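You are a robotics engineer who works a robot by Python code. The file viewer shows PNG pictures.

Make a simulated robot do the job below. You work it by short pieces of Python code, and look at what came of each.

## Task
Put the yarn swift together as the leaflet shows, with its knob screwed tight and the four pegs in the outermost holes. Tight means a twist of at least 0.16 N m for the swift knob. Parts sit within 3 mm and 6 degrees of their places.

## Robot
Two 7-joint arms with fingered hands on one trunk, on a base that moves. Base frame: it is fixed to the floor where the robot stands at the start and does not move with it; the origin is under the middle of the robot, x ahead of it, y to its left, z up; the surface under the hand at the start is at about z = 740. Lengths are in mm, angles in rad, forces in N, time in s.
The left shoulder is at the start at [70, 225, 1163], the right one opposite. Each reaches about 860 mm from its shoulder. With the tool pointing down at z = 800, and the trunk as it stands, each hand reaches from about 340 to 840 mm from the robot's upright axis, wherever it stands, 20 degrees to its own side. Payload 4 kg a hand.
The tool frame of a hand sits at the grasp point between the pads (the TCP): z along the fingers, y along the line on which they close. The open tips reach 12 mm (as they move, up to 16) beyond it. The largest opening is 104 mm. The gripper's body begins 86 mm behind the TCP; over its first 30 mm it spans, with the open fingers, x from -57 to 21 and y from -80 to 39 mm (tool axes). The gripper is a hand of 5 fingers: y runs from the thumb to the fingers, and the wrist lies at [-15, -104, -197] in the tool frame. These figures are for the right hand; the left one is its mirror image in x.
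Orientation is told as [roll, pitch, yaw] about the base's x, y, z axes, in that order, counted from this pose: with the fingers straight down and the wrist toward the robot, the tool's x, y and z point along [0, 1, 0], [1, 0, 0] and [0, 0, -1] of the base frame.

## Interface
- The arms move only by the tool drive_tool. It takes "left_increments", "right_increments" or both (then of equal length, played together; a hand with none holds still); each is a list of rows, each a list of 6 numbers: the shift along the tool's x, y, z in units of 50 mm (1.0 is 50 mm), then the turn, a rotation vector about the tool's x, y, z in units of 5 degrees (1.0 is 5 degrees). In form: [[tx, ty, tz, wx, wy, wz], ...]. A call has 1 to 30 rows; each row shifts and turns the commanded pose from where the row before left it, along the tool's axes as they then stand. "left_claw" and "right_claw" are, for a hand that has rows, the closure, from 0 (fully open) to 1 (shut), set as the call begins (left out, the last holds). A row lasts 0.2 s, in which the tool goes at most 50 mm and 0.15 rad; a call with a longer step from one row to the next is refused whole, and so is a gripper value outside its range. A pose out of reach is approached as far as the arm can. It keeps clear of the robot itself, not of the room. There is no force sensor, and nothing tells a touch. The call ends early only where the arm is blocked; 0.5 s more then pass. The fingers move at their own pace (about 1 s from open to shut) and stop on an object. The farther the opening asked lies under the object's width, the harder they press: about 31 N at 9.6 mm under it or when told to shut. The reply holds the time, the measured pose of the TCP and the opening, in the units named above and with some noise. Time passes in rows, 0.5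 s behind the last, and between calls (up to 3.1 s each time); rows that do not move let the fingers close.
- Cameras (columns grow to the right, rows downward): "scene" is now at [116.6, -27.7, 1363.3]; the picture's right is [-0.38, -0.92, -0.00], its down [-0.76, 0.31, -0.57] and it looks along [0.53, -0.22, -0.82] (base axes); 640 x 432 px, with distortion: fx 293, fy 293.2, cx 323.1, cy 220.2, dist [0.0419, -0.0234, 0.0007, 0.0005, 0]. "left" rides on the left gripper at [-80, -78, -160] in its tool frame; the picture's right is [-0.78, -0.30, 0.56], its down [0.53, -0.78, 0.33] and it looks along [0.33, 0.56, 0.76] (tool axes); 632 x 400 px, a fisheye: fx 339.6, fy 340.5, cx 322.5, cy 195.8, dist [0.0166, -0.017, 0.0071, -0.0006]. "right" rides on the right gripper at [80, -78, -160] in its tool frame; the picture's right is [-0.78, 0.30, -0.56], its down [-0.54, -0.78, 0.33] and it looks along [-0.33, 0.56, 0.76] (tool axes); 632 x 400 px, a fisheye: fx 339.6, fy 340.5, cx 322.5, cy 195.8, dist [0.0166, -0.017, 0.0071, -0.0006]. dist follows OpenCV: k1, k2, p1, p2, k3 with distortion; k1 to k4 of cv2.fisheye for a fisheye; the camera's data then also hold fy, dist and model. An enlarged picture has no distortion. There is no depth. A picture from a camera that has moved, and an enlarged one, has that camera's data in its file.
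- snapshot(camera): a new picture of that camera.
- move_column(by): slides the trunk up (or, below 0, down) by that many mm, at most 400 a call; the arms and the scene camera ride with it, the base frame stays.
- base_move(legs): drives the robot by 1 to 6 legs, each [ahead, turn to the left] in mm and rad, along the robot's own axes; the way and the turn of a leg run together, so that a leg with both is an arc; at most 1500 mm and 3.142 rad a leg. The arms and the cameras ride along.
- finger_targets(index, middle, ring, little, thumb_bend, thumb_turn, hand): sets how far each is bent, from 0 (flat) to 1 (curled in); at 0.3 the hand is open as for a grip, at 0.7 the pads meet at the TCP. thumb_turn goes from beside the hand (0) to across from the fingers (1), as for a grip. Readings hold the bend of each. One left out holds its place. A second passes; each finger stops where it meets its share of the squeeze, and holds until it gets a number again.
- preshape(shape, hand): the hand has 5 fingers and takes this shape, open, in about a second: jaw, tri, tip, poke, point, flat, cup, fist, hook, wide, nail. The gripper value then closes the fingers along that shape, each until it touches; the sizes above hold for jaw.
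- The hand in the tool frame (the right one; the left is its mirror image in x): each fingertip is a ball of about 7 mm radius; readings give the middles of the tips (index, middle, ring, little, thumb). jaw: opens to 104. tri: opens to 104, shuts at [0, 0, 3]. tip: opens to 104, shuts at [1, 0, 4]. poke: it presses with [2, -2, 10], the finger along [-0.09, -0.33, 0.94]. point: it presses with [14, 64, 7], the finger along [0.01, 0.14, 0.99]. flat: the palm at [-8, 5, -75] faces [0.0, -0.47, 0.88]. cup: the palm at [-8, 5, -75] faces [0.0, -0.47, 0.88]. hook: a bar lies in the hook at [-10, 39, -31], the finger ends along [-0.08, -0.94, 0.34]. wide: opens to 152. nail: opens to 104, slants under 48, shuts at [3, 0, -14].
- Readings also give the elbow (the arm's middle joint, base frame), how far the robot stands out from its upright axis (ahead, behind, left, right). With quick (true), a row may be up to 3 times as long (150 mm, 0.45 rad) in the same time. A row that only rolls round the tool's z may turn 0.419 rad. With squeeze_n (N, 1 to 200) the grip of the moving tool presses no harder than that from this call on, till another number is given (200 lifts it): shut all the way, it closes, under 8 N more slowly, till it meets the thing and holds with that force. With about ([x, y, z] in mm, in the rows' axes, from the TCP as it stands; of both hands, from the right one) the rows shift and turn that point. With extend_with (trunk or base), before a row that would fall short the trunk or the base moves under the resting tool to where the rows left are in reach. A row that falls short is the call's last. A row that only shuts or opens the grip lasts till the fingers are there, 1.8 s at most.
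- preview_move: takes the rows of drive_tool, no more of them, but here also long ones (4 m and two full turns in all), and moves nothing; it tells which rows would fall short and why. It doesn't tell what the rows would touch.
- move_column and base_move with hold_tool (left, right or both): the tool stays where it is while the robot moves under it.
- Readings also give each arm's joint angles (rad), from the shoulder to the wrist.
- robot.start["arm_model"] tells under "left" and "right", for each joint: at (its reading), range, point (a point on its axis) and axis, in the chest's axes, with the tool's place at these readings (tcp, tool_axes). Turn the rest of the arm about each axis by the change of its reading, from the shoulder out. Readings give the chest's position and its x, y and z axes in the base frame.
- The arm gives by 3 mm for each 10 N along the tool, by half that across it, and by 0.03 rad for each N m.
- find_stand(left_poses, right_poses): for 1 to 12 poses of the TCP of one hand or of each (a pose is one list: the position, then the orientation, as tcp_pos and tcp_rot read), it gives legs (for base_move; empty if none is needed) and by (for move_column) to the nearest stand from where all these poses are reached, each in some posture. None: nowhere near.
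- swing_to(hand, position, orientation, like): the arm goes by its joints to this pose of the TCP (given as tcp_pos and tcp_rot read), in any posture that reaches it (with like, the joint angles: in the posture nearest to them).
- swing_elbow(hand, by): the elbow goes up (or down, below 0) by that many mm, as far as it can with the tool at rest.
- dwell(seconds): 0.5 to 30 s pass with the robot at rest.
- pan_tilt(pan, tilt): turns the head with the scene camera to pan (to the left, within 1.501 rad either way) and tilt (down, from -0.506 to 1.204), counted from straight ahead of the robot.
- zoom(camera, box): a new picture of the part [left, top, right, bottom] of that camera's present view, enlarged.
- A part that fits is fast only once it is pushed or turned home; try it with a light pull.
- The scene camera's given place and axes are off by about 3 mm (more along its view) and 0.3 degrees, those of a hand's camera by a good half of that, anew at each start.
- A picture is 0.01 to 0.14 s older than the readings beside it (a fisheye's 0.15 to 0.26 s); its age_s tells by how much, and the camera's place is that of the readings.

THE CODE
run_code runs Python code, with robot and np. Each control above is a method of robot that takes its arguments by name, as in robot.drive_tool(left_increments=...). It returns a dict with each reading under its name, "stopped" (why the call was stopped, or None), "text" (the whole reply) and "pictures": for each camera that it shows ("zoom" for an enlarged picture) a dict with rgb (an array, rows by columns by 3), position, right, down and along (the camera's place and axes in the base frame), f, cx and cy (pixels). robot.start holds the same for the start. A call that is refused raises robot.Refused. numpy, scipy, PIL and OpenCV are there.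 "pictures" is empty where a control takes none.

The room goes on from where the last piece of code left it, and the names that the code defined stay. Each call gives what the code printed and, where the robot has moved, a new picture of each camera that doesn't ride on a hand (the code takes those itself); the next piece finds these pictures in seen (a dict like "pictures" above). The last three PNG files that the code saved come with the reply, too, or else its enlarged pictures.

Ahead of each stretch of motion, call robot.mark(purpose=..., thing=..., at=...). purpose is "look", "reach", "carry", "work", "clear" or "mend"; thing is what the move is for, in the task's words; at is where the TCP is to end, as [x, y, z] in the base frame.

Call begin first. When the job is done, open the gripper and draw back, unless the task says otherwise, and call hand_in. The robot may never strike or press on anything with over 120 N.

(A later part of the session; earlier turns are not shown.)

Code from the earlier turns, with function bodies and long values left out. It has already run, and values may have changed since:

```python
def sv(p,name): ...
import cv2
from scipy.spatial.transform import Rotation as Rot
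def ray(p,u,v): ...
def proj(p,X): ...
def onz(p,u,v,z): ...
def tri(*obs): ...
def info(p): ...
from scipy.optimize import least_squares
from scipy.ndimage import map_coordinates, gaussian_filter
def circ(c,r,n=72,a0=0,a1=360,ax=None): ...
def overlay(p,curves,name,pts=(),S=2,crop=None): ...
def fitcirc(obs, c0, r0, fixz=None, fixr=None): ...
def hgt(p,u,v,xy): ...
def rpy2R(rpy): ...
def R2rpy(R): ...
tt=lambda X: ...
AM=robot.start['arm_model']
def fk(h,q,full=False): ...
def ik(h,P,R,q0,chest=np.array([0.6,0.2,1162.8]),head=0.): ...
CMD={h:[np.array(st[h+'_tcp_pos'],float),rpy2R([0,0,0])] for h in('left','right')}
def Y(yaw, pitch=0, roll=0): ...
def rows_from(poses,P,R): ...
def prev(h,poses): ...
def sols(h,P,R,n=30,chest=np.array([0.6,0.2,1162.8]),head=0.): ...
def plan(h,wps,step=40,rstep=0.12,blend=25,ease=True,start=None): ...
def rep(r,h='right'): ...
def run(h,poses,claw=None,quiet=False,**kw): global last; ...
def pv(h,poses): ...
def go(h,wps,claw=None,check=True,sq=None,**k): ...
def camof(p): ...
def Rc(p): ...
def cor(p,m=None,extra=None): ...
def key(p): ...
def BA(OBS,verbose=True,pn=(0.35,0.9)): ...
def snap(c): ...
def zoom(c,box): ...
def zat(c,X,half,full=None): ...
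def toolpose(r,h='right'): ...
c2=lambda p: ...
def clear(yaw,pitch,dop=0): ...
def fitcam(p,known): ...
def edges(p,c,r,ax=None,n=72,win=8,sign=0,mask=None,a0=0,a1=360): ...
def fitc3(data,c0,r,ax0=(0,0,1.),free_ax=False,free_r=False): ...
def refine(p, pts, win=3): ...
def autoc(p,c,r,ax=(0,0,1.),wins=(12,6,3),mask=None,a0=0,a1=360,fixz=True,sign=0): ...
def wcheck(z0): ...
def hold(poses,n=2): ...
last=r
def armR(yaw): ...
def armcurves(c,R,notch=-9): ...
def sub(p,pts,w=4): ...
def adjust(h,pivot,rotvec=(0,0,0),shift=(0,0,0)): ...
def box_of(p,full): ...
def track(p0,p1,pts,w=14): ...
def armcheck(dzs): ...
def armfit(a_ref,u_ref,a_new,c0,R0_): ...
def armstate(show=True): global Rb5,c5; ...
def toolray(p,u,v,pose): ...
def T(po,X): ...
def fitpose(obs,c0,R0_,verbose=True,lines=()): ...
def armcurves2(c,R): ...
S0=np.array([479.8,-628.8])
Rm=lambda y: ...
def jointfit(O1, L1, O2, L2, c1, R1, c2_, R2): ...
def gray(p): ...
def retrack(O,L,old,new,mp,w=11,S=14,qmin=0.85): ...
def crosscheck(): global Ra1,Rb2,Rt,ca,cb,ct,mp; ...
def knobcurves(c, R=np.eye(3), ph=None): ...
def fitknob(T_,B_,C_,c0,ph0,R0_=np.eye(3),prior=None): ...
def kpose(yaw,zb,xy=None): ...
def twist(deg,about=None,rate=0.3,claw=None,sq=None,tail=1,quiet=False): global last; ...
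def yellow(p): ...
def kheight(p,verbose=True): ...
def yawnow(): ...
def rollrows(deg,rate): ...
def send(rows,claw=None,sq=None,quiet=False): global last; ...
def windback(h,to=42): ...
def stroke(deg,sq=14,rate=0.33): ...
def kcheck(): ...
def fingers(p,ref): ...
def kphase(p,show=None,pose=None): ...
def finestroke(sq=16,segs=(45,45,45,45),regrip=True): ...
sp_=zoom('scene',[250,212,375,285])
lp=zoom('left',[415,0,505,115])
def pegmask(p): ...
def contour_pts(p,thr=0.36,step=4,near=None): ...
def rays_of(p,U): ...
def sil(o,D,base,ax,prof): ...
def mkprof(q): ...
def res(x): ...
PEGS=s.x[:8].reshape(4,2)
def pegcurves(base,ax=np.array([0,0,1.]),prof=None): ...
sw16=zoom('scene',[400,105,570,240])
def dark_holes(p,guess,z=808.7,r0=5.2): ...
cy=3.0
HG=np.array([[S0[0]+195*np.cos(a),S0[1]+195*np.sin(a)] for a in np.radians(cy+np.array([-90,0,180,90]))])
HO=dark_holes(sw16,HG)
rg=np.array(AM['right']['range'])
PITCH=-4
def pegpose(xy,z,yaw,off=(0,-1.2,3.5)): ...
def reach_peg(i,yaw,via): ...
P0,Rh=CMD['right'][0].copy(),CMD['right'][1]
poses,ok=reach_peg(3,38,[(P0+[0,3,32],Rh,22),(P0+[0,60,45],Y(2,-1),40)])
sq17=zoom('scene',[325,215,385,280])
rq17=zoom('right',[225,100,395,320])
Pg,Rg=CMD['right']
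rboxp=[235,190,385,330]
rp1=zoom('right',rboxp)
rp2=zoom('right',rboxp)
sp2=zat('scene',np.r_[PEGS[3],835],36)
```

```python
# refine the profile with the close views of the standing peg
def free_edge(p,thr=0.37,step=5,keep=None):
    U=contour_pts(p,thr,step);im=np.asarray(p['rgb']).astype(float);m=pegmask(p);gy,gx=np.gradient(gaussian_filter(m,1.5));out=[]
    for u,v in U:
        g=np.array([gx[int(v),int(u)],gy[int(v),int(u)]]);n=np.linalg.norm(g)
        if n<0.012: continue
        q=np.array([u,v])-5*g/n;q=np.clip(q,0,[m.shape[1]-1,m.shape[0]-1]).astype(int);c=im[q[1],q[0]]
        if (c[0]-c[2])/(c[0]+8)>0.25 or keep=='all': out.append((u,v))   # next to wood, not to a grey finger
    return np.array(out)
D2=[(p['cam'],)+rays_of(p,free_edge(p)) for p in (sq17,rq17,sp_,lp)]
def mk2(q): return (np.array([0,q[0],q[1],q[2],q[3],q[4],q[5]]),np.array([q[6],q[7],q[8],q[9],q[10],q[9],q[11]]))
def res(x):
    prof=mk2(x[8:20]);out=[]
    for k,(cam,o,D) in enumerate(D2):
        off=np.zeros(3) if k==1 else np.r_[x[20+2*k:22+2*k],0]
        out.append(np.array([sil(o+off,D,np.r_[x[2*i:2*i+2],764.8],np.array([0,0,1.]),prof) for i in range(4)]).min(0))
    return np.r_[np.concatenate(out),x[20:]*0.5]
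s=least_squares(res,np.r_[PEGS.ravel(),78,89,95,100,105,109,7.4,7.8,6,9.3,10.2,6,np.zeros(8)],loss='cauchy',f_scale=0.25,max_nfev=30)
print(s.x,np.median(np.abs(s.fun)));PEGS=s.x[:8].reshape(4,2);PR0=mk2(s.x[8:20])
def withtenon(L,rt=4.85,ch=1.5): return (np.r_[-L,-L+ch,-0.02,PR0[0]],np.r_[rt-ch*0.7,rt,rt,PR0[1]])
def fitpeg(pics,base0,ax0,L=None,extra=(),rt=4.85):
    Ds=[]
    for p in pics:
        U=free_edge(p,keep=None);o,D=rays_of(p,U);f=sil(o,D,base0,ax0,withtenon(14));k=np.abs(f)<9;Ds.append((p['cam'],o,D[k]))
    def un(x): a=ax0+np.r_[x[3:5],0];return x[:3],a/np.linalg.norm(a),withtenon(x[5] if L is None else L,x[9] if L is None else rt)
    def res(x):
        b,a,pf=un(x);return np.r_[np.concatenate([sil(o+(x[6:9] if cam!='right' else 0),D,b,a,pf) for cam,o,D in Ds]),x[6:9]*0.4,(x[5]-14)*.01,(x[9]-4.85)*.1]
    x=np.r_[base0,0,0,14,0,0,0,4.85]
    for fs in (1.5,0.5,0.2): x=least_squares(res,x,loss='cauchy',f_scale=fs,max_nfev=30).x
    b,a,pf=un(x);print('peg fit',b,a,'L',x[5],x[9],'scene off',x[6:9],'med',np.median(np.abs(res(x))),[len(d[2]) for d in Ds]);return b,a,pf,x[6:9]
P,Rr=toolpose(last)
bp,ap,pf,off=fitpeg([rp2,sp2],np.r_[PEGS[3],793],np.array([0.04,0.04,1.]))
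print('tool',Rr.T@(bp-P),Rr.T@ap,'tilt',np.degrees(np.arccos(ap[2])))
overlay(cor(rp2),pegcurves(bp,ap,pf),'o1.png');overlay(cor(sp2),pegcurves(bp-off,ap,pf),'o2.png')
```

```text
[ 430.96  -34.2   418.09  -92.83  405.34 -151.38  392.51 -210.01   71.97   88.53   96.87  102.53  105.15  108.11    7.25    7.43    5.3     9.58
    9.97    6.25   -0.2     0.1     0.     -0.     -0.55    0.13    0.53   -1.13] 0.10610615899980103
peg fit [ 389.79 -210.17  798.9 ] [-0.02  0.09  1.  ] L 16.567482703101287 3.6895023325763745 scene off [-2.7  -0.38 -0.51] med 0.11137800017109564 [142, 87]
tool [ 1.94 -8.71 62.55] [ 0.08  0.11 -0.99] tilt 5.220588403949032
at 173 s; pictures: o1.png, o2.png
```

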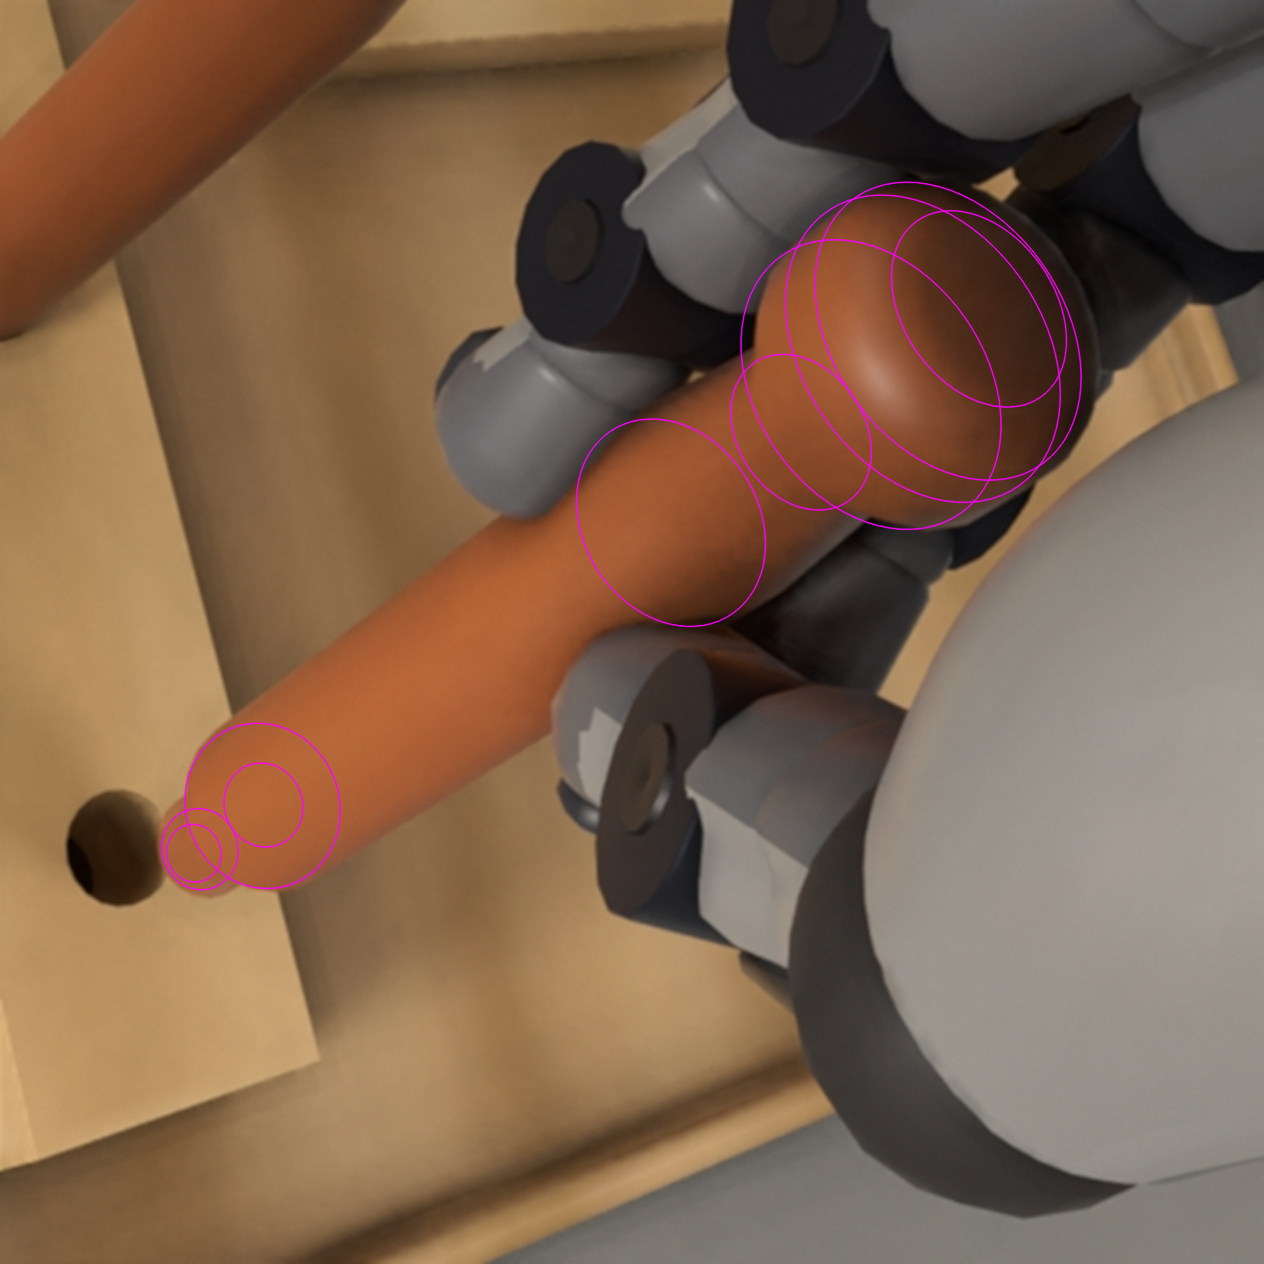

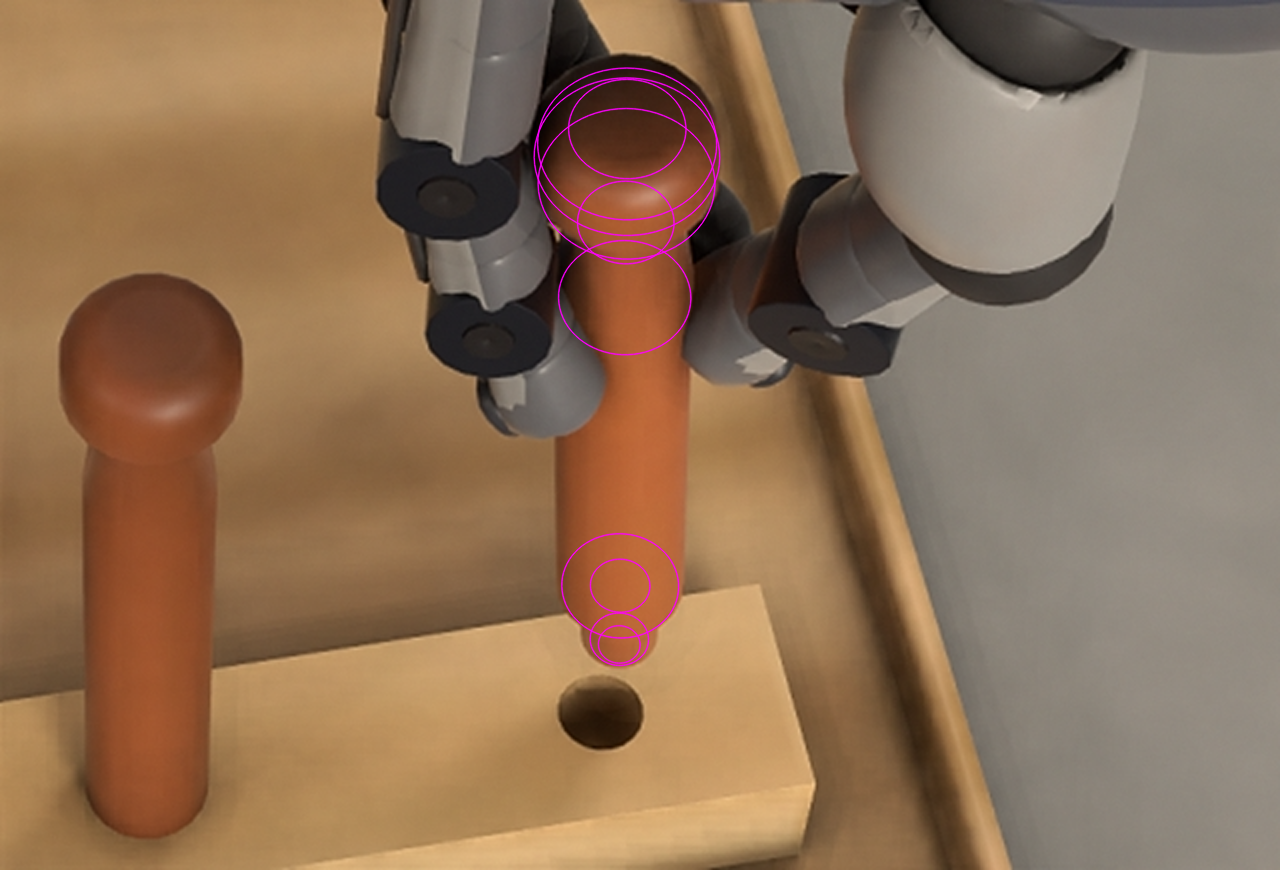

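```python
def free_edge(p,thr=0.35,step=5,keep=None):
    U=contour_pts(p,thr,step);im=gaussian_filter(np.asarray(p['rgb']).astype(float),(0.7,0.7,0));m=pegmask(p);gy,gx=np.gradient(gaussian_filter(m,2));out=[];s=np.arange(-3,5.01,.25)
    for u,v in U:
        g=np.array([gx[int(v),int(u)],gy[int(v),int(u)]]);n=np.linalg.norm(g)
        if n<0.008: continue
        d=-g/n;q=np.array([u,v])+np.outer(s,d);V=np.stack([map_coordinates(im[...,k],[q[:,1],q[:,0]],order=1,mode='nearest') for k in range(3)],1)
        G=np.linalg.norm(np.gradient(V,axis=0),axis=1);G=np.convolve(G,np.ones(5)/5,'same');i=np.argmax(G)
        if i<2 or i>len(s)-3 or G[i]<0.8: continue
        c=V[-1]
        if keep=='all' or (c[0]-c[2])/(c[0]+8)>0.25: out.append(q[i])
    return np.array(out)
D2=[(p['cam'],)+rays_of(p,free_edge(p)) for p in (sq17,rq17,sp_,lp)]
def mk2(q): return (np.array([0,4,q[0],q[1],q[2],q[3],q[4],q[5]]),np.array([q[6],q[7],q[12],q[8],q[9],q[10],q[9],q[11]]))
def res(x):
    prof=mk2(x[8:21]);out=[]
    for k,(cam,o,D) in enumerate(D2):
        off=np.zeros(3) if k==1 else np.r_[x[21+2*k:23+2*k],0]
        out.append(np.array([sil(o+off,D,np.r_[x[2*i:2*i+2],764.8],np.array([0,0,1.]),prof) for i in range(4)]).min(0))
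    return np.r_[np.concatenate(out),x[21:]*0.5]
s=least_squares(res,np.r_[PEGS.ravel(),78,89,95,100,105,109,7.3,7.9,6,9.3,10.2,6,7.9,np.zeros(8)],loss='cauchy',f_scale=0.2,max_nfev=40)
print(s.x,np.median(np.abs(s.fun)));PEGS=s.x[:8].reshape(4,2);PR0=mk2(s.x[8:21])
def fitpeg(pics,base0,ax0,L=None,rt=4.85,keep=None,zfix=None,gate=7):
    Ds=[]
    for p in pics:
        U=free_edge(p,keep=keep);o,D=rays_of(p,U);f=sil(o,D,base0,ax0,withtenon(14));k=np.abs(f)<gate;Ds.append((p['cam'],o,D[k]))
    def un(x): a=ax0+np.r_[x[3:5],0];return x[:3],a/np.linalg.norm(a),withtenon(x[5] if L is None else L,x[9] if L is None else rt)
    def res(x):
        b,a,pf=un(x);return np.r_[np.concatenate([sil(o+(x[6:9] if cam!='right' else 0),D,b,a,pf) for cam,o,D in Ds]),x[6:9]*0.4,(x[5]-14)*.01,(x[9]-4.85)*.1]
    x=np.r_[base0,0,0,14,0,0,0,4.85]
    for fs in (1.5,0.5,0.2): x=least_squares(res,x,loss='cauchy',f_scale=fs,max_nfev=30).x
    b,a,pf=un(x);print('peg fit',b,a.round(3),'L',x[5].round(1),x[9].round(2),'scene off',x[6:9],'med',np.median(np.abs(res(x))).round(3),[len(d[2]) for d in Ds]);return b,a,pf,x[6:9]
bp,ap,pf,off=fitpeg([rp2,sp2],np.r_[PEGS[3]+[0,-2],793],np.array([0.0,0.08,1.]))
print('tool',Rr.T@(bp-P),Rr.T@ap,'tilt',np.degrees(np.arccos(ap[2])))
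overlay(cor(rp2),pegcurves(bp,ap,pf),'o1.png',S=1);overlay(cor(sp2),pegcurves(bp-off,ap,pf),'o2.png')
```

```text
[ 431.29  -34.22  418.52  -92.79  405.73 -151.5   392.89 -210.19   75.01   89.95   96.98  102.53  104.35  105.88    7.88    7.9     6.25   10.25
   10.4     9.54    7.89   -0.24    0.07   -0.      0.     -0.41    0.08    0.7    -1.05] 0.07404411429118034
peg fit [ 391.68 -210.23  796.66] [-0.01  0.09  1.  ] L 16.2 4.83 scene off [-2.54  0.6  -0.38] med 0.1 [162, 106]
tool [ 0.73 -7.41 64.88] [ 0.08  0.12 -0.99] tilt 5.0874914218697596
at 173 s; pictures: o1.png, o2.png
```

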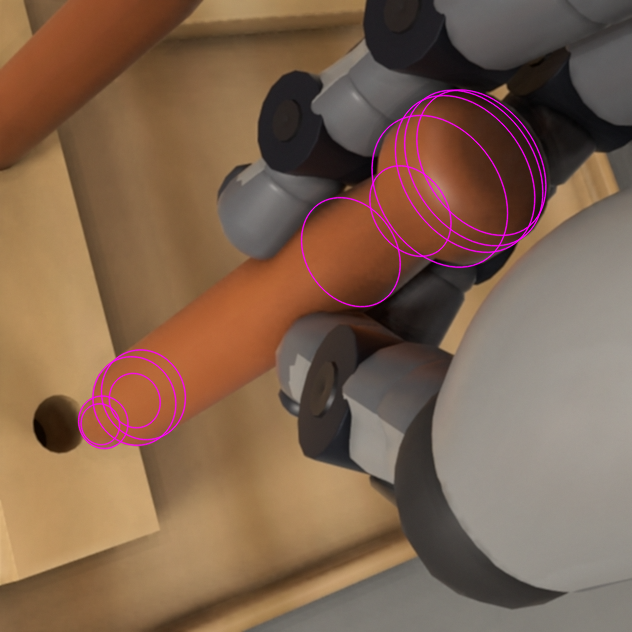

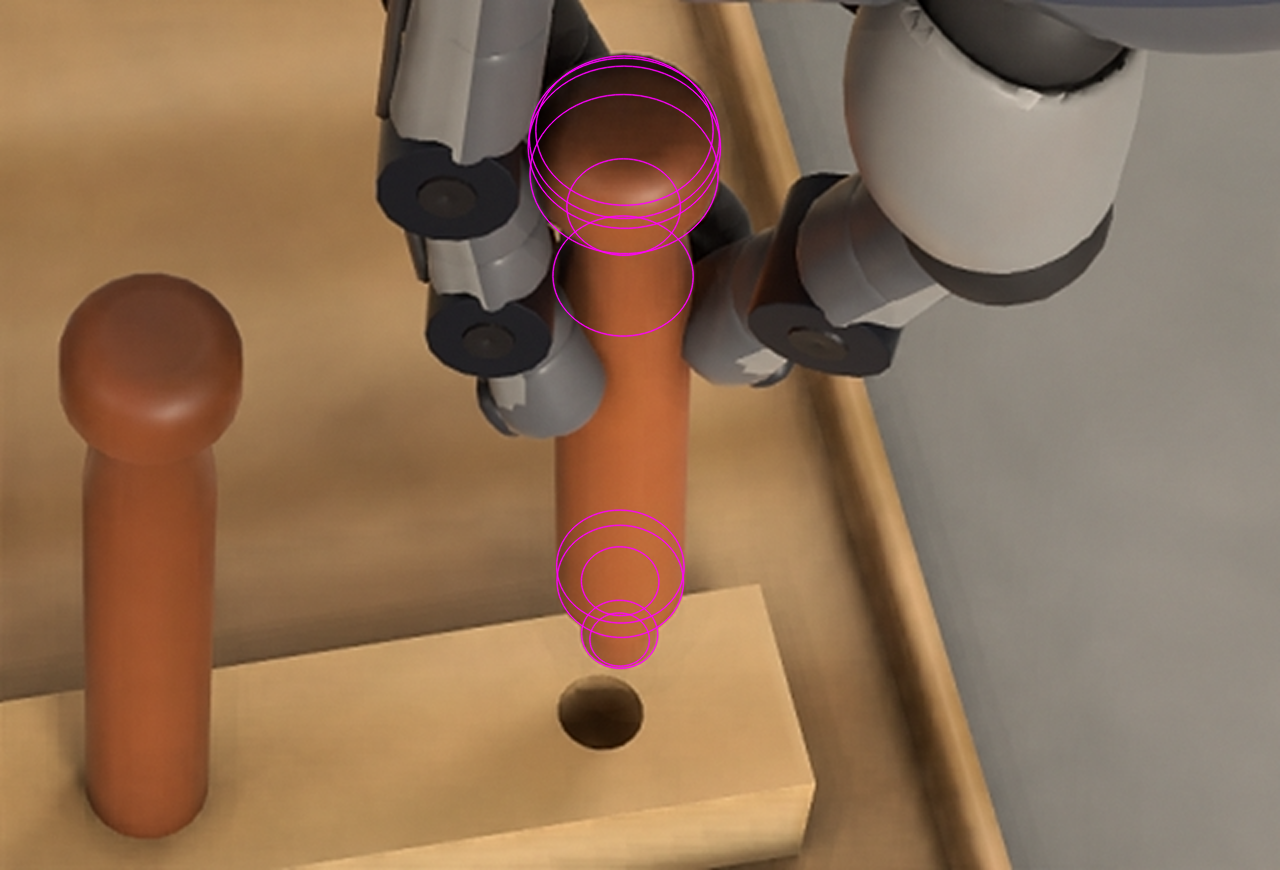

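```python
TL=16.0
def upright(yaw,at):
    R=Y(yaw);a=R@at;v=np.cross(a,[0,0,1.]);return Rot.from_rotvec(v/np.linalg.norm(v)*np.arcsin(np.linalg.norm(v))).as_matrix()@R
at=Rr.T@ap;tipt=Rr.T@(bp-TL*ap-P)
def tippose(xy,z,yaw): R=upright(yaw,at);return np.r_[xy[:2],z]-R@tipt,R
Hh=HO[0]*0.5+np.r_[HG[0],808.7]*0.5
Pe,Re=tippose(Hh,808.7+14,-55);print(Pe,np.degrees(R2rpy(Re)))
poses=plan('right',[(tippose([405,-300],812,25)),(tippose([415,-430],845,5)),(tippose([425,-640],850,-30)),(Pe+[-8,25,22],Re,40),(Pe,Re,14)],step=42,rstep=0.12,blend=28)
t=pv('right',poses+[(Pe-[0,0,32],Re)]);print(len(poses),t[:300])
print([(q[0]+q[1]@tipt).round().tolist() for q in poses])
if t.startswith('every'):
    r=run('right',hold(poses,2),claw=1,squeeze_n=10)
    R18=snap('right');rp3=zoom('right',[215,185,385,345]);sp3=zat('scene',Hh+[0,0,60],34);sv(R18,'o1.png');sv(rp3,'o2.png');sv(sp3,'o3.png')
```

```text
[ 484.61 -826.75  903.75] [  4.5   -6.72 -55.26]
19 every row is in reach
right fingertips at the last pose, as now bent (base frame): [[502.0, -828.0, 871.0], [478.0, -834.0, 872.0], [454.0, -834.0, 935.0], [443.0, -841.0, 939.0], [479.0, -822.0, 871.0]]
[[393.0, -229.0, 786.0], [399.0, -264.0, 799.0], [404.0, -299.0, 811.0], [408.0, -338.0, 822.0], [411.0, -377.0, 831.0], [414.0, -416.0, 840.0], [416.0, -455.0, 845.0], [418.0, -495.0, 847.0], [420.0, -535.0, 847.0], [422.0, -574.0, 848.0], [425.0, -614.0, 849.0], [431.0, -652.0, 849.0], [443.0, -690.0, 848.0], [456.0, -726.0, 847.0], [469.0, -763.0, 846.0], [479.0, -792.0, 842.0], [485.0, -809.0, 836.0], [488.0, -819.0, 827.0], [490.0, -824.0, 823.0]]
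t 177.1 stop None | pos [ 485.  -827.5  903.5] rpy [  4.47  -6.65 -55.41] | err [ 0.39 -0.75 -0.25] [ 0.04  0.06 -0.14] | open 2.7
   q [1.065, 1.356, -1.162, 0.747, 1.297, -0.705, 0.497] elbow [152.2, -541.7, 1129.8] chest [-0.0, 0.5, 1166.1]
   tips [[12.0, 11.8, 5.9], [-8.4, 0.1, 1.2], [-25.1, -4.9, -64.6], [-36.7, -4.8, -69.4], [-1.2, -9.5, 1.1]]
at 177 s; pictures: scene, o1.png, o2.png, o3.png
```

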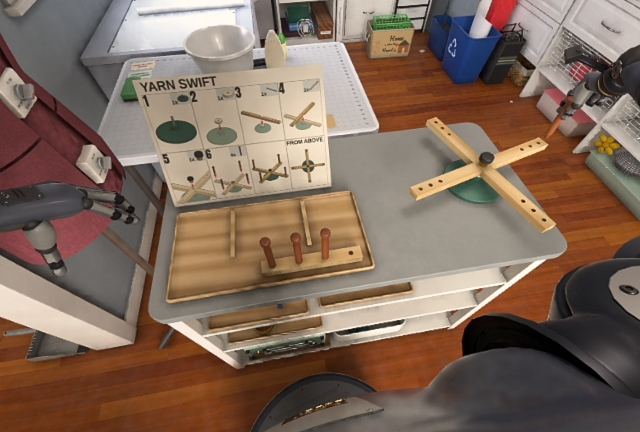

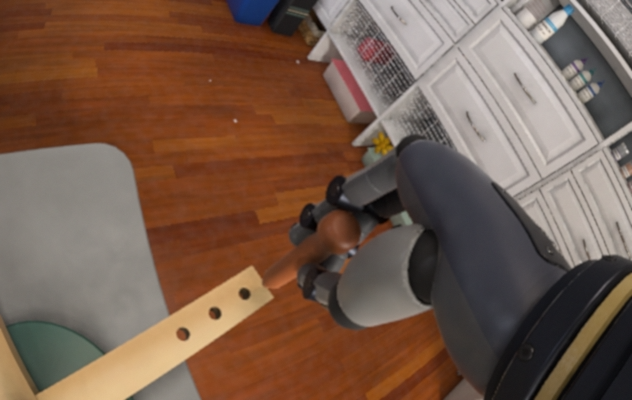

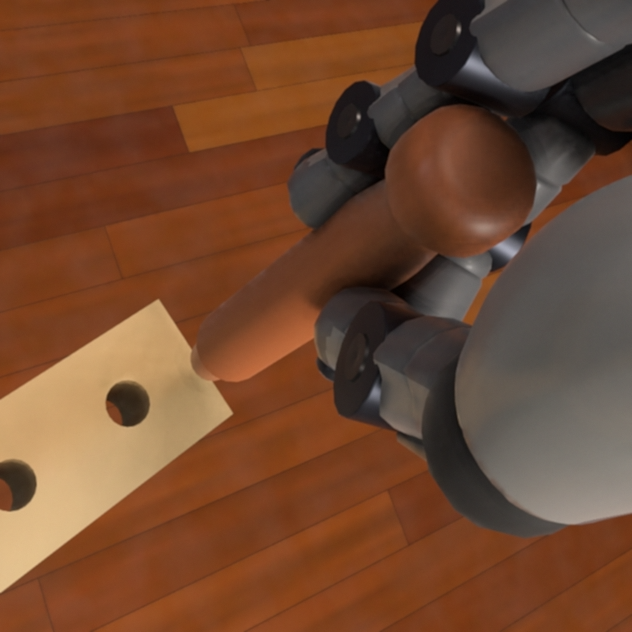

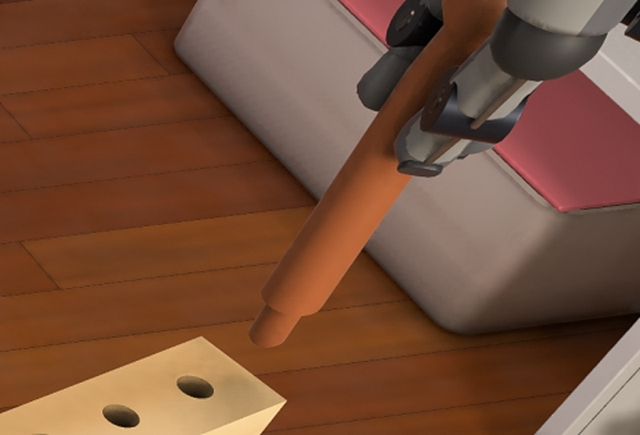

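```python
PF=withtenon(TL,4.85,1.2)
def model_outline(p,b,a,zr):
    c=cor(p);o=np.array(c['position']);zs=np.unique(np.r_[np.linspace(PF[0][0],PF[0][-1],60),PF[0]]);H_,W_=p['rgb'].shape[:2];S=3
    img=np.zeros((H_*S,W_*S),np.uint8);rings=[proj(c,circ(b+z*a,np.interp(z,*PF),36,ax=a)) for z in zs]
    for r0,r1 in zip(rings[:-1],rings[1:]): cv2.fillConvexPoly(img,cv2.convexHull(np.round(((np.r_[r0,r1]+.5)*S-.5)*4).astype(np.int32)),255,cv2.LINE_8,2)
    cs,_=cv2.findContours(img,cv2.RETR_EXTERNAL,cv2.CHAIN_APPROX_NONE)
    if not cs: return np.zeros((0,2)),np.zeros((0,2))
    C=(max(cs,key=len)[:,0,:].astype(float)+.5)/S-.5;T=np.roll(C,-8,0)-np.roll(C,8,0);T/=np.linalg.norm(T,axis=1)[:,None]+1e-9;N=np.c_[-T[:,1],T[:,0]];C,N=C[::9],N[::9]
    _,D=rays_of(p,C);w=o-b;da=D@a;tt_=(da*(w@a)-D@w)/(1-da**2);z=w@a+tt_*da
    k=(C[:,0]>12)&(C[:,1]>12)&(C[:,0]<W_-12)&(C[:,1]<H_-12)&np.any([(z>lo)&(z<hi) for lo,hi in zr],0);return C[k],N[k]
def snap_edges(p,C,N,win):
    im=gaussian_filter(np.asarray(p['rgb']).astype(float),(0.8,0.8,0));s=np.arange(-win,win+.01,.25);out=[]
    for c,n in zip(C,N):
        t=np.array([-n[1],n[0]]);V=0
        for k in(-1.5,0,1.5):
            q=c+k*t+np.outer(s,n);V=V+np.stack([map_coordinates(im[...,j],[q[:,1],q[:,0]],order=1,mode='nearest') for j in range(3)],1)/3
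        G=np.convolve(np.linalg.norm(np.gradient(V,axis=0),axis=1),np.ones(3)/3,'same')*(1-0.35*(s/win)**2);i=np.argmax(G)
        if 1<i<len(s)-2 and G[i]>0.45: out.append(c+s[i]*n)
    return np.array(out).reshape(-1,2)
def fitpeg2(pics,b,a,hole=None,man=None,wins=(7,4,2.5),off=np.zeros(3),show=True):
    # hole: list of (pic,u,v) of the same hole, which ties the head camera to the hand camera
    x=np.r_[b,0,0,off,(tri(*[(cor(p),u,v) for p,u,v in hole])[0] if hole else np.zeros(3))];a0=a.copy()
    un=lambda x:(x[:3],(a0+np.r_[x[3:5],0])/np.linalg.norm(a0+np.r_[x[3:5],0]))
    for it,w in enumerate(([None] if man else [])+list(wins)):
        Ds=[]
        for k,p in enumerate(pics):
            bb,aa=un(x);sh=x[5:8] if p['cam']!='right' else np.zeros(3)
            U=np.array(man[k],float) if w is None else snap_edges(p,*model_outline(p,bb-sh,aa,[(-40,38),(92,135)] if p['cam']=='right' else [(-40,45),(96,135)]),w)
            if len(U): Ds.append((p['cam'],)+rays_of(p,U))
        def res(x):
            bb,aa=un(x);o=[sil(o_+(x[5:8] if cam!='right' else 0),D,bb,aa,PF)/(0.12 if cam=='right' else 0.2) for cam,o_,D in Ds]+[x[5:8]/1.5]
            if hole:
                for p,u,v in hole:
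                    o_,d=ray(cor(p),u,v);o.append(np.cross(x[8:11]-o_-(x[5:8] if p['cam']!='right' else 0),d)/0.06)
            return np.concatenate(o)
        s=least_squares(res,x,loss='soft_l1' if w is None else 'cauchy',f_scale=2 if it<2 else 1.2,max_nfev=25);x=s.x
    bb,aa=un(x);tip=bb-TL*aa;print('peg tip',tip,'axis',aa.round(3),'tilt',np.degrees(np.arccos(aa[2])).round(1),'off',x[5:8],'med',np.median(np.abs(s.fun)).round(2),[len(d[2]) for d in Ds])
    if hole: print('hole',x[8:11],'tip - hole',tip-x[8:11])
    if show:
        for k,p in enumerate(pics[:3]):
            sh=x[5:8] if p['cam']!='right' else np.zeros(3);overlay(cor(p),pegcurves(bb-sh,aa,PF)+([circ(x[8:11]-sh,5.2)] if hole else []),'o%d.png'%(k+1),S=1 if p['cam']=='right' else 2)
    return bb,aa,x[8:11],x[5:8]
P,Rr=toolpose(last)
man=[[(205,318),(250,280),(300,240),(250,376),(280,360),(313,340),(197,340),(215,378),(232,381),(192,355),(197,372),(386,185),(395,140),(425,113),(465,105),(505,120),(530,160),(535,195),(515,233),(480,254),(440,252)],[(262,292),(320,200),(375,115),(322,305),(365,245),(410,180),(251,328),(262,346),(275,346),(287,337),(300,317)]]
hl=[(rp3,127.5,403.5),(sp3,195,386.5)]
bp,ap,Hh,off=fitpeg2([rp3,sp3],P+Rr@(tipt+TL*at),Rr@at,hole=hl,man=man)
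print('tool',Rr.T@(bp-TL*ap-P),Rr.T@ap,'before',tipt,at)
```

```text
peg tip [ 487.16 -823.71  822.89] axis [ 0.03 -0.    1.  ] tilt 1.5 off [5.07 0.05 1.09] med 0.73 [124, 96]
hole [ 490.54 -821.93  811.11] tip - hole [-3.38 -1.78 11.78]
tool [ -2.31 -11.21  79.91] [ 0.1   0.13 -0.99] before [-0.52 -9.28 80.73] [ 0.08  0.12 -0.99]
at 177 s; pictures: o1.png, o2.png
```

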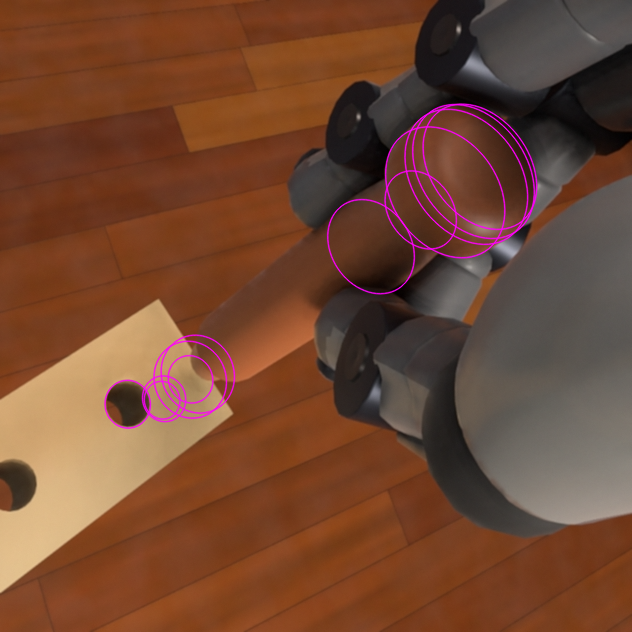

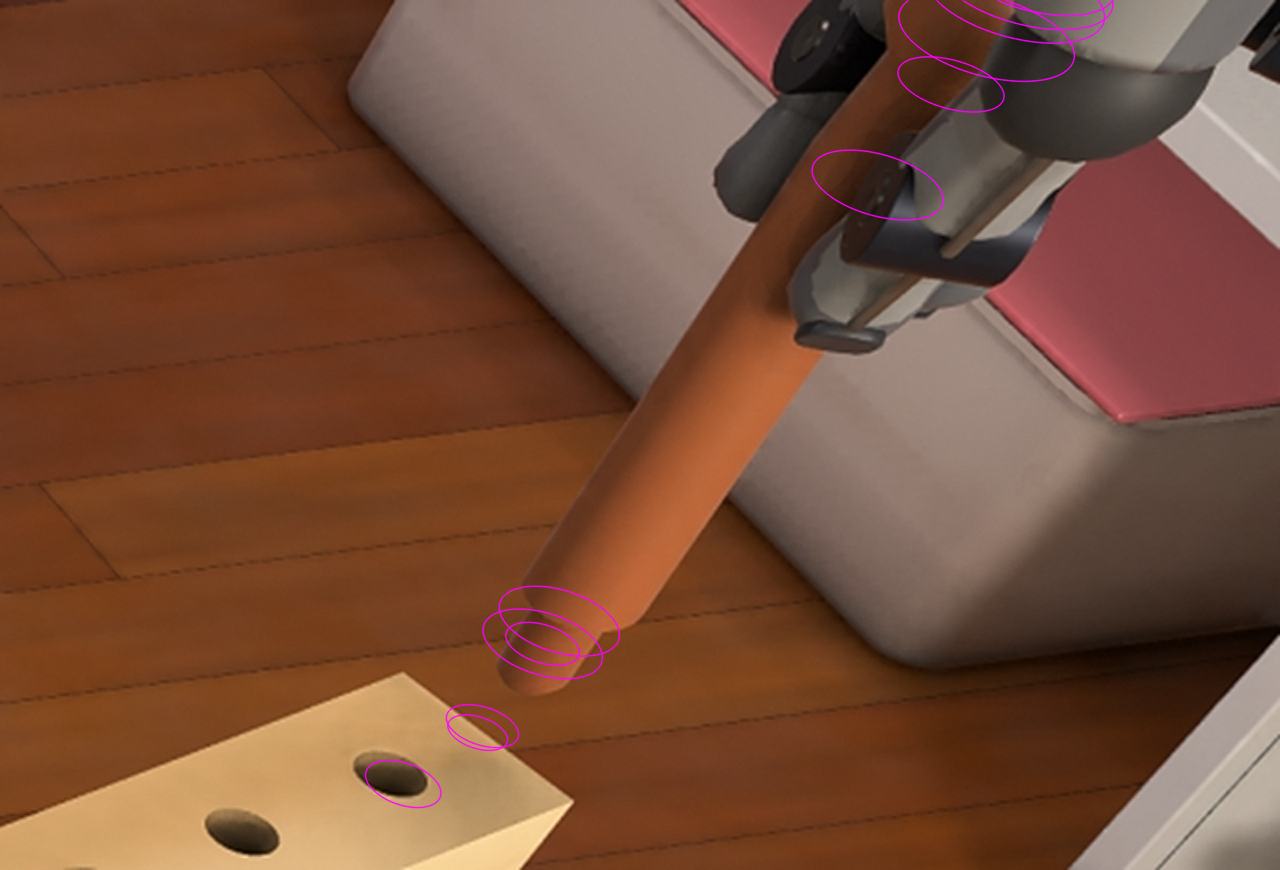

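```python
import inspect
print(PF,PR0,TL)
print(man,hl)
sv(rp3,'a.png'); sv(sp3,'b.png')
for p in (rp3,sp3): print({k:(v if k!='rgb' else v.shape) for k,v in p.items()})
```

```text
(array([-16.  , -14.8 ,  -0.02,   0.  ,   4.  ,  75.01,  89.95,  96.98, 102.53, 104.35, 105.88]), array([ 4.01,  4.85,  4.85,  7.88,  7.9 ,  7.89,  6.25, 10.25, 10.4 , 10.25,  9.54])) (array([  0.  ,   4.  ,  75.01,  89.95,  96.98, 102.53, 104.35, 105.88]), array([ 7.88,  7.9 ,  7.89,  6.25, 10.25, 10.4 , 10.25,  9.54])) 16.0
[[(205, 318), (250, 280), (300, 240), (250, 376), (280, 360), (313, 340), (197, 340), (215, 378), (232, 381), (192, 355), (197, 372), (386, 185), (395, 140), (425, 113), (465, 105), (505, 120), (530, 160), (535, 195), (515, 233), (480, 254), (440, 252)], [(262, 292), (320, 200), (375, 115), (322, 305), (365, 245), (410, 180), (251, 328), (262, 346), (275, 346), (287, 337), (300, 317)]] [({'position': array([ 485.7, -709.8, 1060.7]), 'right': array([-0.54, -0.66,  0.53]), 'down': array([-0.83,  0.31, -0.46]), 'along': array([ 0.14, -0.68, -0.72]), 'f': 1152.9, 'cx': 403.1, 'cy': 55.5, 'age_s': 0.207, 'rgb': array([[[117,  57,  23],
        [118,  58,  24],
        [118,  59,  25],
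        ...,
        [ 72,  71,  70],
        [ 71,  70,  70],
        [ 69,  68,  69]],

       [[117,  58,  23],
        [117,  58,  24],
        [117,  58,  24],
        ...,
        [ 72,  71,  71],
        [ 72,  71,  70],
        [ 71,  70,  69]],

       [[117,  57,  23],
        [117,  58,  23],
        [117,  59,  24],
        ...,
        [ 71,  70,  70],
        [ 72,  71,  70],
        [ 72,  71,  71]],

       ...,

       [[137,  70,  35],
        [138,  70,  35],
        [137,  69,  34],
        ...,
        [126,  65,  37],
        [125,  65,  35],
        [125,  65,  35]],

       [[137,  70,  35],
        [136,  69,  34],
        [136,  69,  34],
        ...,
        [125,  64,  36],
        [124,  64,  35],
        [123,  64,  35]],

       [[138,  70,  36],
        [136,  69,  34],
        [135,  68,  33],
        ...,
        [125,  64,  35],
        [122,  62,  34],
        [123,  64,  36]]], shape=(632, 632, 3), dtype=uint8), 'cam': 'right'}, 127.5, 403.5), ({'position': array([ 116.6,  -27.6, 1365.6]), 'right': array([-0.38, -0.92, -0.  ]), 'down': array([-0.76,  0.31, -0.57]), 'along': array([ 0.53, -0.22, -0.82]), 'f': 2751.8, 'cx': -1790.8, 'cy': 1101.3, 'age_s': 0.023, 'rgb': array([[[ 79,  39,  24],
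        [ 79,  39,  23],
        [ 80,  40,  25],
        ...,
        [ 61,  56,  54],
        [ 17,  14,  12],
        [ 11,   9,   8]],

       [[ 77,  40,  25],
        [ 78,  39,  24],
        [ 80,  41,  26],
        ...,
        [ 33,  30,  28],
        [ 13,  11,   9],
        [ 11,  10,   9]],

       [[ 68,  33,  19],
        [ 72,  34,  20],
        [ 77,  37,  22],
        ...,
        [ 12,   9,   8],
        [ 10,   8,   7],
        [ 14,  12,  11]],

       ...,

       [[209, 162, 104],
        [211, 163, 105],
        [211, 164, 105],
        ...,
        [110,  98,  86],
        [111,  98,  85],
        [111, 100,  84]],

       [[210, 163, 105],
        [210, 163, 105],
        [210, 164, 105],
        ...,
        [109,  98,  85],
        [109,  98,  84],
        [109,  97,  83]],

       [[212, 165, 107],
        [210, 163, 106],
        [211, 165, 107],
        ...,
        [108,  97,  84],
        [108,  96,  83],
        [108,  96,  83]]], shape=(435, 640, 3), dtype=uint8), 'cam': 'scene'}, 195, 386.5)]
{'position': array([ 485.7, -709.8, 1060.7]), 'right': array([-0.54, -0.66,  0.53]), 'down': array([-0.83,  0.31, -0.46]), 'along': array([ 0.14, -0.68, -0.72]), 'f': 1152.9, 'cx': 403.1, 'cy': 55.5, 'age_s': 0.207, 'rgb': (632, 632, 3), 'cam': 'right'}
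{'position': array([ 116.6,  -27.6, 1365.6]), 'right': array([-0.38, -0.92, -0.  ]), 'down': array([-0.76,  0.31, -0.57]), 'along': array([ 0.53, -0.22, -0.82]), 'f': 2751.8, 'cx': -1790.8, 'cy': 1101.3, 'age_s': 0.023, 'rgb': (435, 640, 3), 'cam': 'scene'}
at 177 s; pictures: a.png, b.png
```

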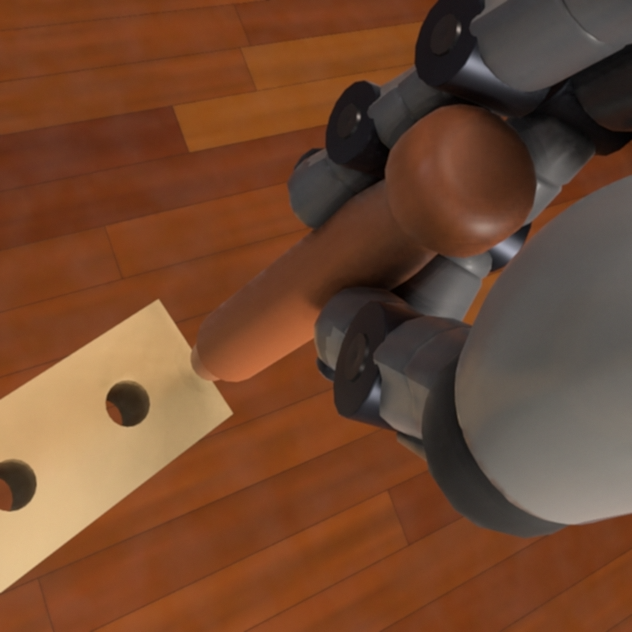

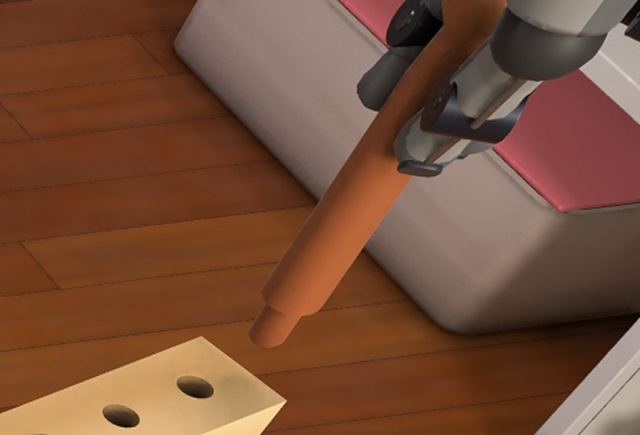

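```python
for nm,a_,b_ in [('tip',(212,358),(267,336)),('sh',(234,341),(292,297)),('hole',(127.5,403.5),(195,386.5))]:
    print(nm,tri((cor(rp3),*a_),(cor(sp3),*b_)),tri((rp3,*a_),(sp3,*b_)))
print(toolpose(last) if False else last['text'][:900])
```

```text
tip (array([ 488.38, -839.1 ,  823.2 ]), array([0.62, 0.62])) (array([ 485.96, -837.49,  824.71]), array([2.27, 2.27]))
sh (array([ 488.87, -837.86,  837.45]), array([0.51, 0.51])) (array([ 486.47, -836.29,  838.89]), array([2.17, 2.17]))
hole (array([ 489.79, -823.89,  808.09]), array([0.98, 0.98])) (array([ 487.33, -822.2 ,  809.85]), array([2.56, 2.56]))
t: 177.1
left_tcp_pos: [470.7, 208.6, 960.2]
left_tcp_rot: [0.003, -0.003, -1.044]
left_opening: 103.8
left_shape: jaw
left_bend: [0.3, 0.3, 0.3, 0.3, 0.3, 0.97]
left_fingertips: [[-6.1, 58.0, 3.5], [10.6, 59.3, 4.4], [27.7, 60.4, -0.1], [42.8, 56.8, -18.4], [0.0, -59.2, 2.2]]
left_joint angles: [0.576, 0.696, -0.22, 2.039, 1.279, -1.681, -0.316]
left_elbow: [227.1, 434.0, 958.6]
right_tcp_pos: [485.0, -827.5, 903.5]
right_tcp_rot: [0.078, -0.116, -0.967]
right_opening: 2.7
right_shape: tri
right_bend: [0.62, 0.73, 1.0, 1.0, 0.67, 1.0]
right_fingertips: [[12.0, 11.8, 5.9], [-8.4, 0.1, 1.2], [-25.1, -4.9, -64.6], [-36.7, -4.8, -69.4], [-1.2, -9.5, 1.1]]
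right_joint angles: [1.065, 1.356, -1.162, 0.747, 1.297, -0.705, 0.497]
right_elbow: [152.2, -541.7, 1129.8]
right joints allow a turn about the tool's z of: [0.873, -0.349]
trunk travel left (down, up): [-661.0, 279.0]
robot x, y, heading
at 177 s; pictures: none, as the robot has not moved
```

```python
b0=np.array([488.9,-837.9,838.0])
# head centre from right cam at known length
o_,d_=ray(cor(rp3),461,179); ts=np.linspace(50,300,2501);X=o_+np.outer(ts,d_);k=np.argmin(abs(np.linalg.norm(X-b0,axis=1)-100)+1000*(X[:,2]<b0[2]));print(X[k]);a0=(X[k]-b0)/np.linalg.norm(X[k]-b0);print(a0)
bp,ap,Hh,off=fitpeg2([rp3,sp3],b0,a0,hole=hl,man=man)
sp4=zat('scene',np.array([487,-830,900.]),40); sv(sp4,'c.png')
```

```text
[ 490.23 -826.18  937.33]
[0.01 0.12 0.99]
peg tip [ 488.9  -837.61  823.73] axis [0.01 0.12 0.99] tilt 6.9 off [1.48 0.68 0.43] med 0.44 [176, 133]
hole [ 490.57 -823.93  808.6 ] tip - hole [ -1.68 -13.67  15.13]
at 177 s; pictures: o1.png, o2.png, c.png
```

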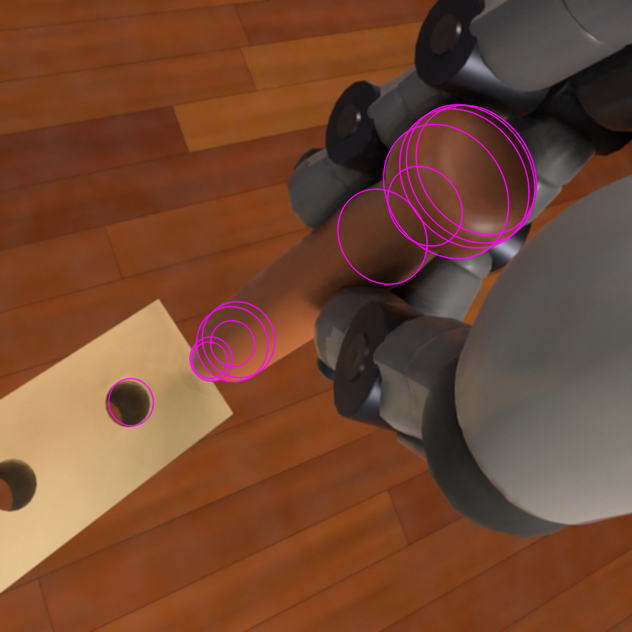

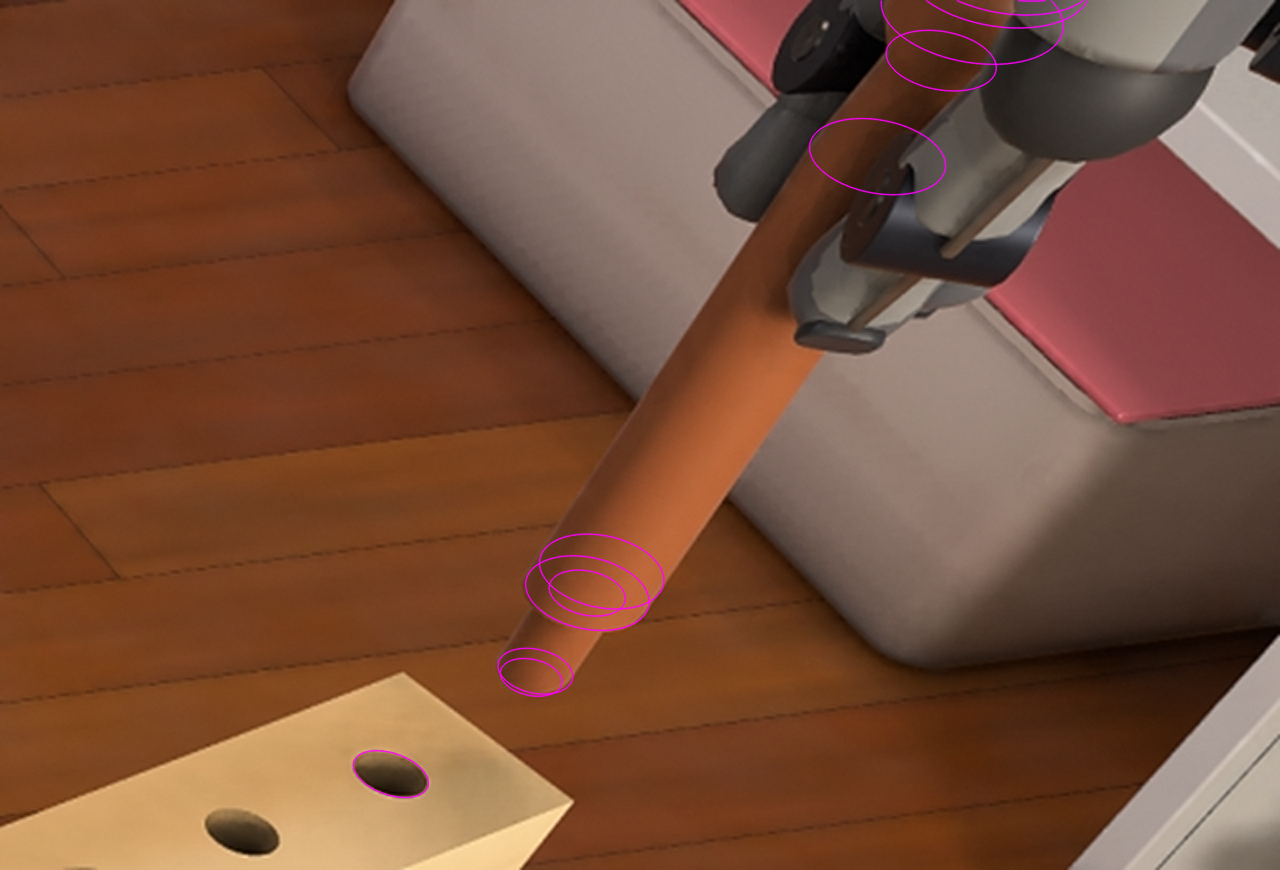

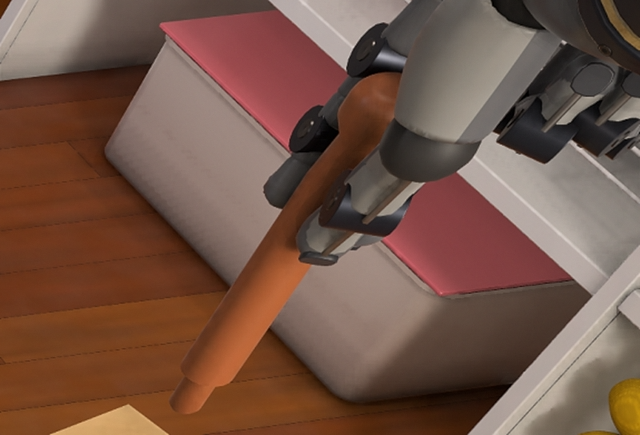

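```python
Pm,Rm=toolpose(last) if not isinstance(toolpose(last),dict) else (None,None)
print('in hand tip',Rm.T@(bp-TL*ap-Pm),'axis',Rm.T@ap)
Hr=onz(cor(rp3),127.5,403.5,808.7);print(Hr)
tip=bp-TL*ap
v=np.cross(ap,[0,0,1.]);rv=v/np.linalg.norm(v)*np.arcsin(np.linalg.norm(v))
sh_=np.r_[Hr[:2],812.7]-tip
tgt=adjust('right',tip,rv,sh_);print(tgt[0],np.degrees(R2rpy(tgt[1])) if False else R2rpy(tgt[1]))
mid=adjust('right',tip,rv*0.8,sh_*[0.85,0.85,0.5])
poses=hold(plan('right',[(mid[0],mid[1],8),(tgt[0],tgt[1],6)],rstep=0.05),2)
print(len(poses),pv('right',poses+[(tgt[0]-[0,0,22],tgt[1])])[:300])
```

```text
in hand tip [-8.79  1.23 80.01] axis [ 0.15  0.02 -0.99]
[ 490.57 -823.    808.7 ]
[ 485.46 -821.81  893.4 ] [ 0.16 -0.02 -0.97]
6 every row is in reach
right fingertips at the last pose, as now bent (base frame): [[504.0, -825.0, 869.0], [479.0, -827.0, 871.0], [454.0, -836.0, 933.0], [444.0, -843.0, 937.0], [480.0, -816.0, 871.0]]
at 177 s; pictures: scene
```

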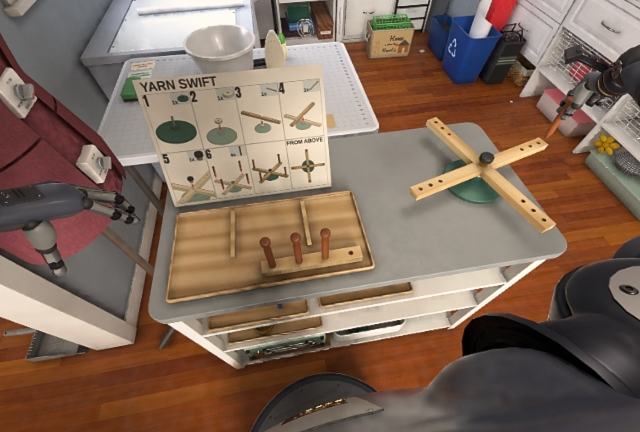

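```python
robot.mark(purpose='carry',thing='peg',at=tgt[0].round().tolist())
r=run('right',poses)
def look_peg(hole_guess,b_guess,a_guess,half=34):
    rp=zat('right',b_guess+a_guess*35,80) if False else zoom('right',[215,185,385,345])
    sp=zat('scene',hole_guess+[0,0,55],half)
    return rp,sp
rp5,sp5=look_peg(Hr,None,None)
Pm2,Rm2=toolpose(r);Q=Rm2@Rm.T
b1=Pm2+Q@(bp-Pm);a1=Q@ap;print(b1,a1)
bp5,ap5,_,off5=fitpeg2([rp5,sp5],b1,a1,off=off)
```

```text
t 178.4 stop None | pos [ 485.2 -821.4  895.2] rpy [  8.77  -1.6  -55.81] | err [-0.26  0.41  1.8 ] [-0.25 -0.01 -0.23] | open 2.7
   q [1.08, 1.288, -1.105, 0.59, 1.454, -0.77, 0.321] elbow [169.9, -536.4, 1123.5] chest [-0.1, 0.5, 1166.1]
   tips [[12.0, 11.8, 5.9], [-8.4, 0.1, 1.2], [-25.1, -4.9, -64.6], [-36.7, -4.8, -69.4], [-1.2, -9.5, 1.1]]
[ 490.03 -822.23  830.85] [-0.    0.01  1.  ]
peg tip [ 489.43 -821.27  816.13] axis [0.01 0.   1.  ] tilt 0.6 off [ 0.26 -0.53  1.3 ] med 0.86 [118, 119]
at 178 s; pictures: scene, o1.png, o2.png
```

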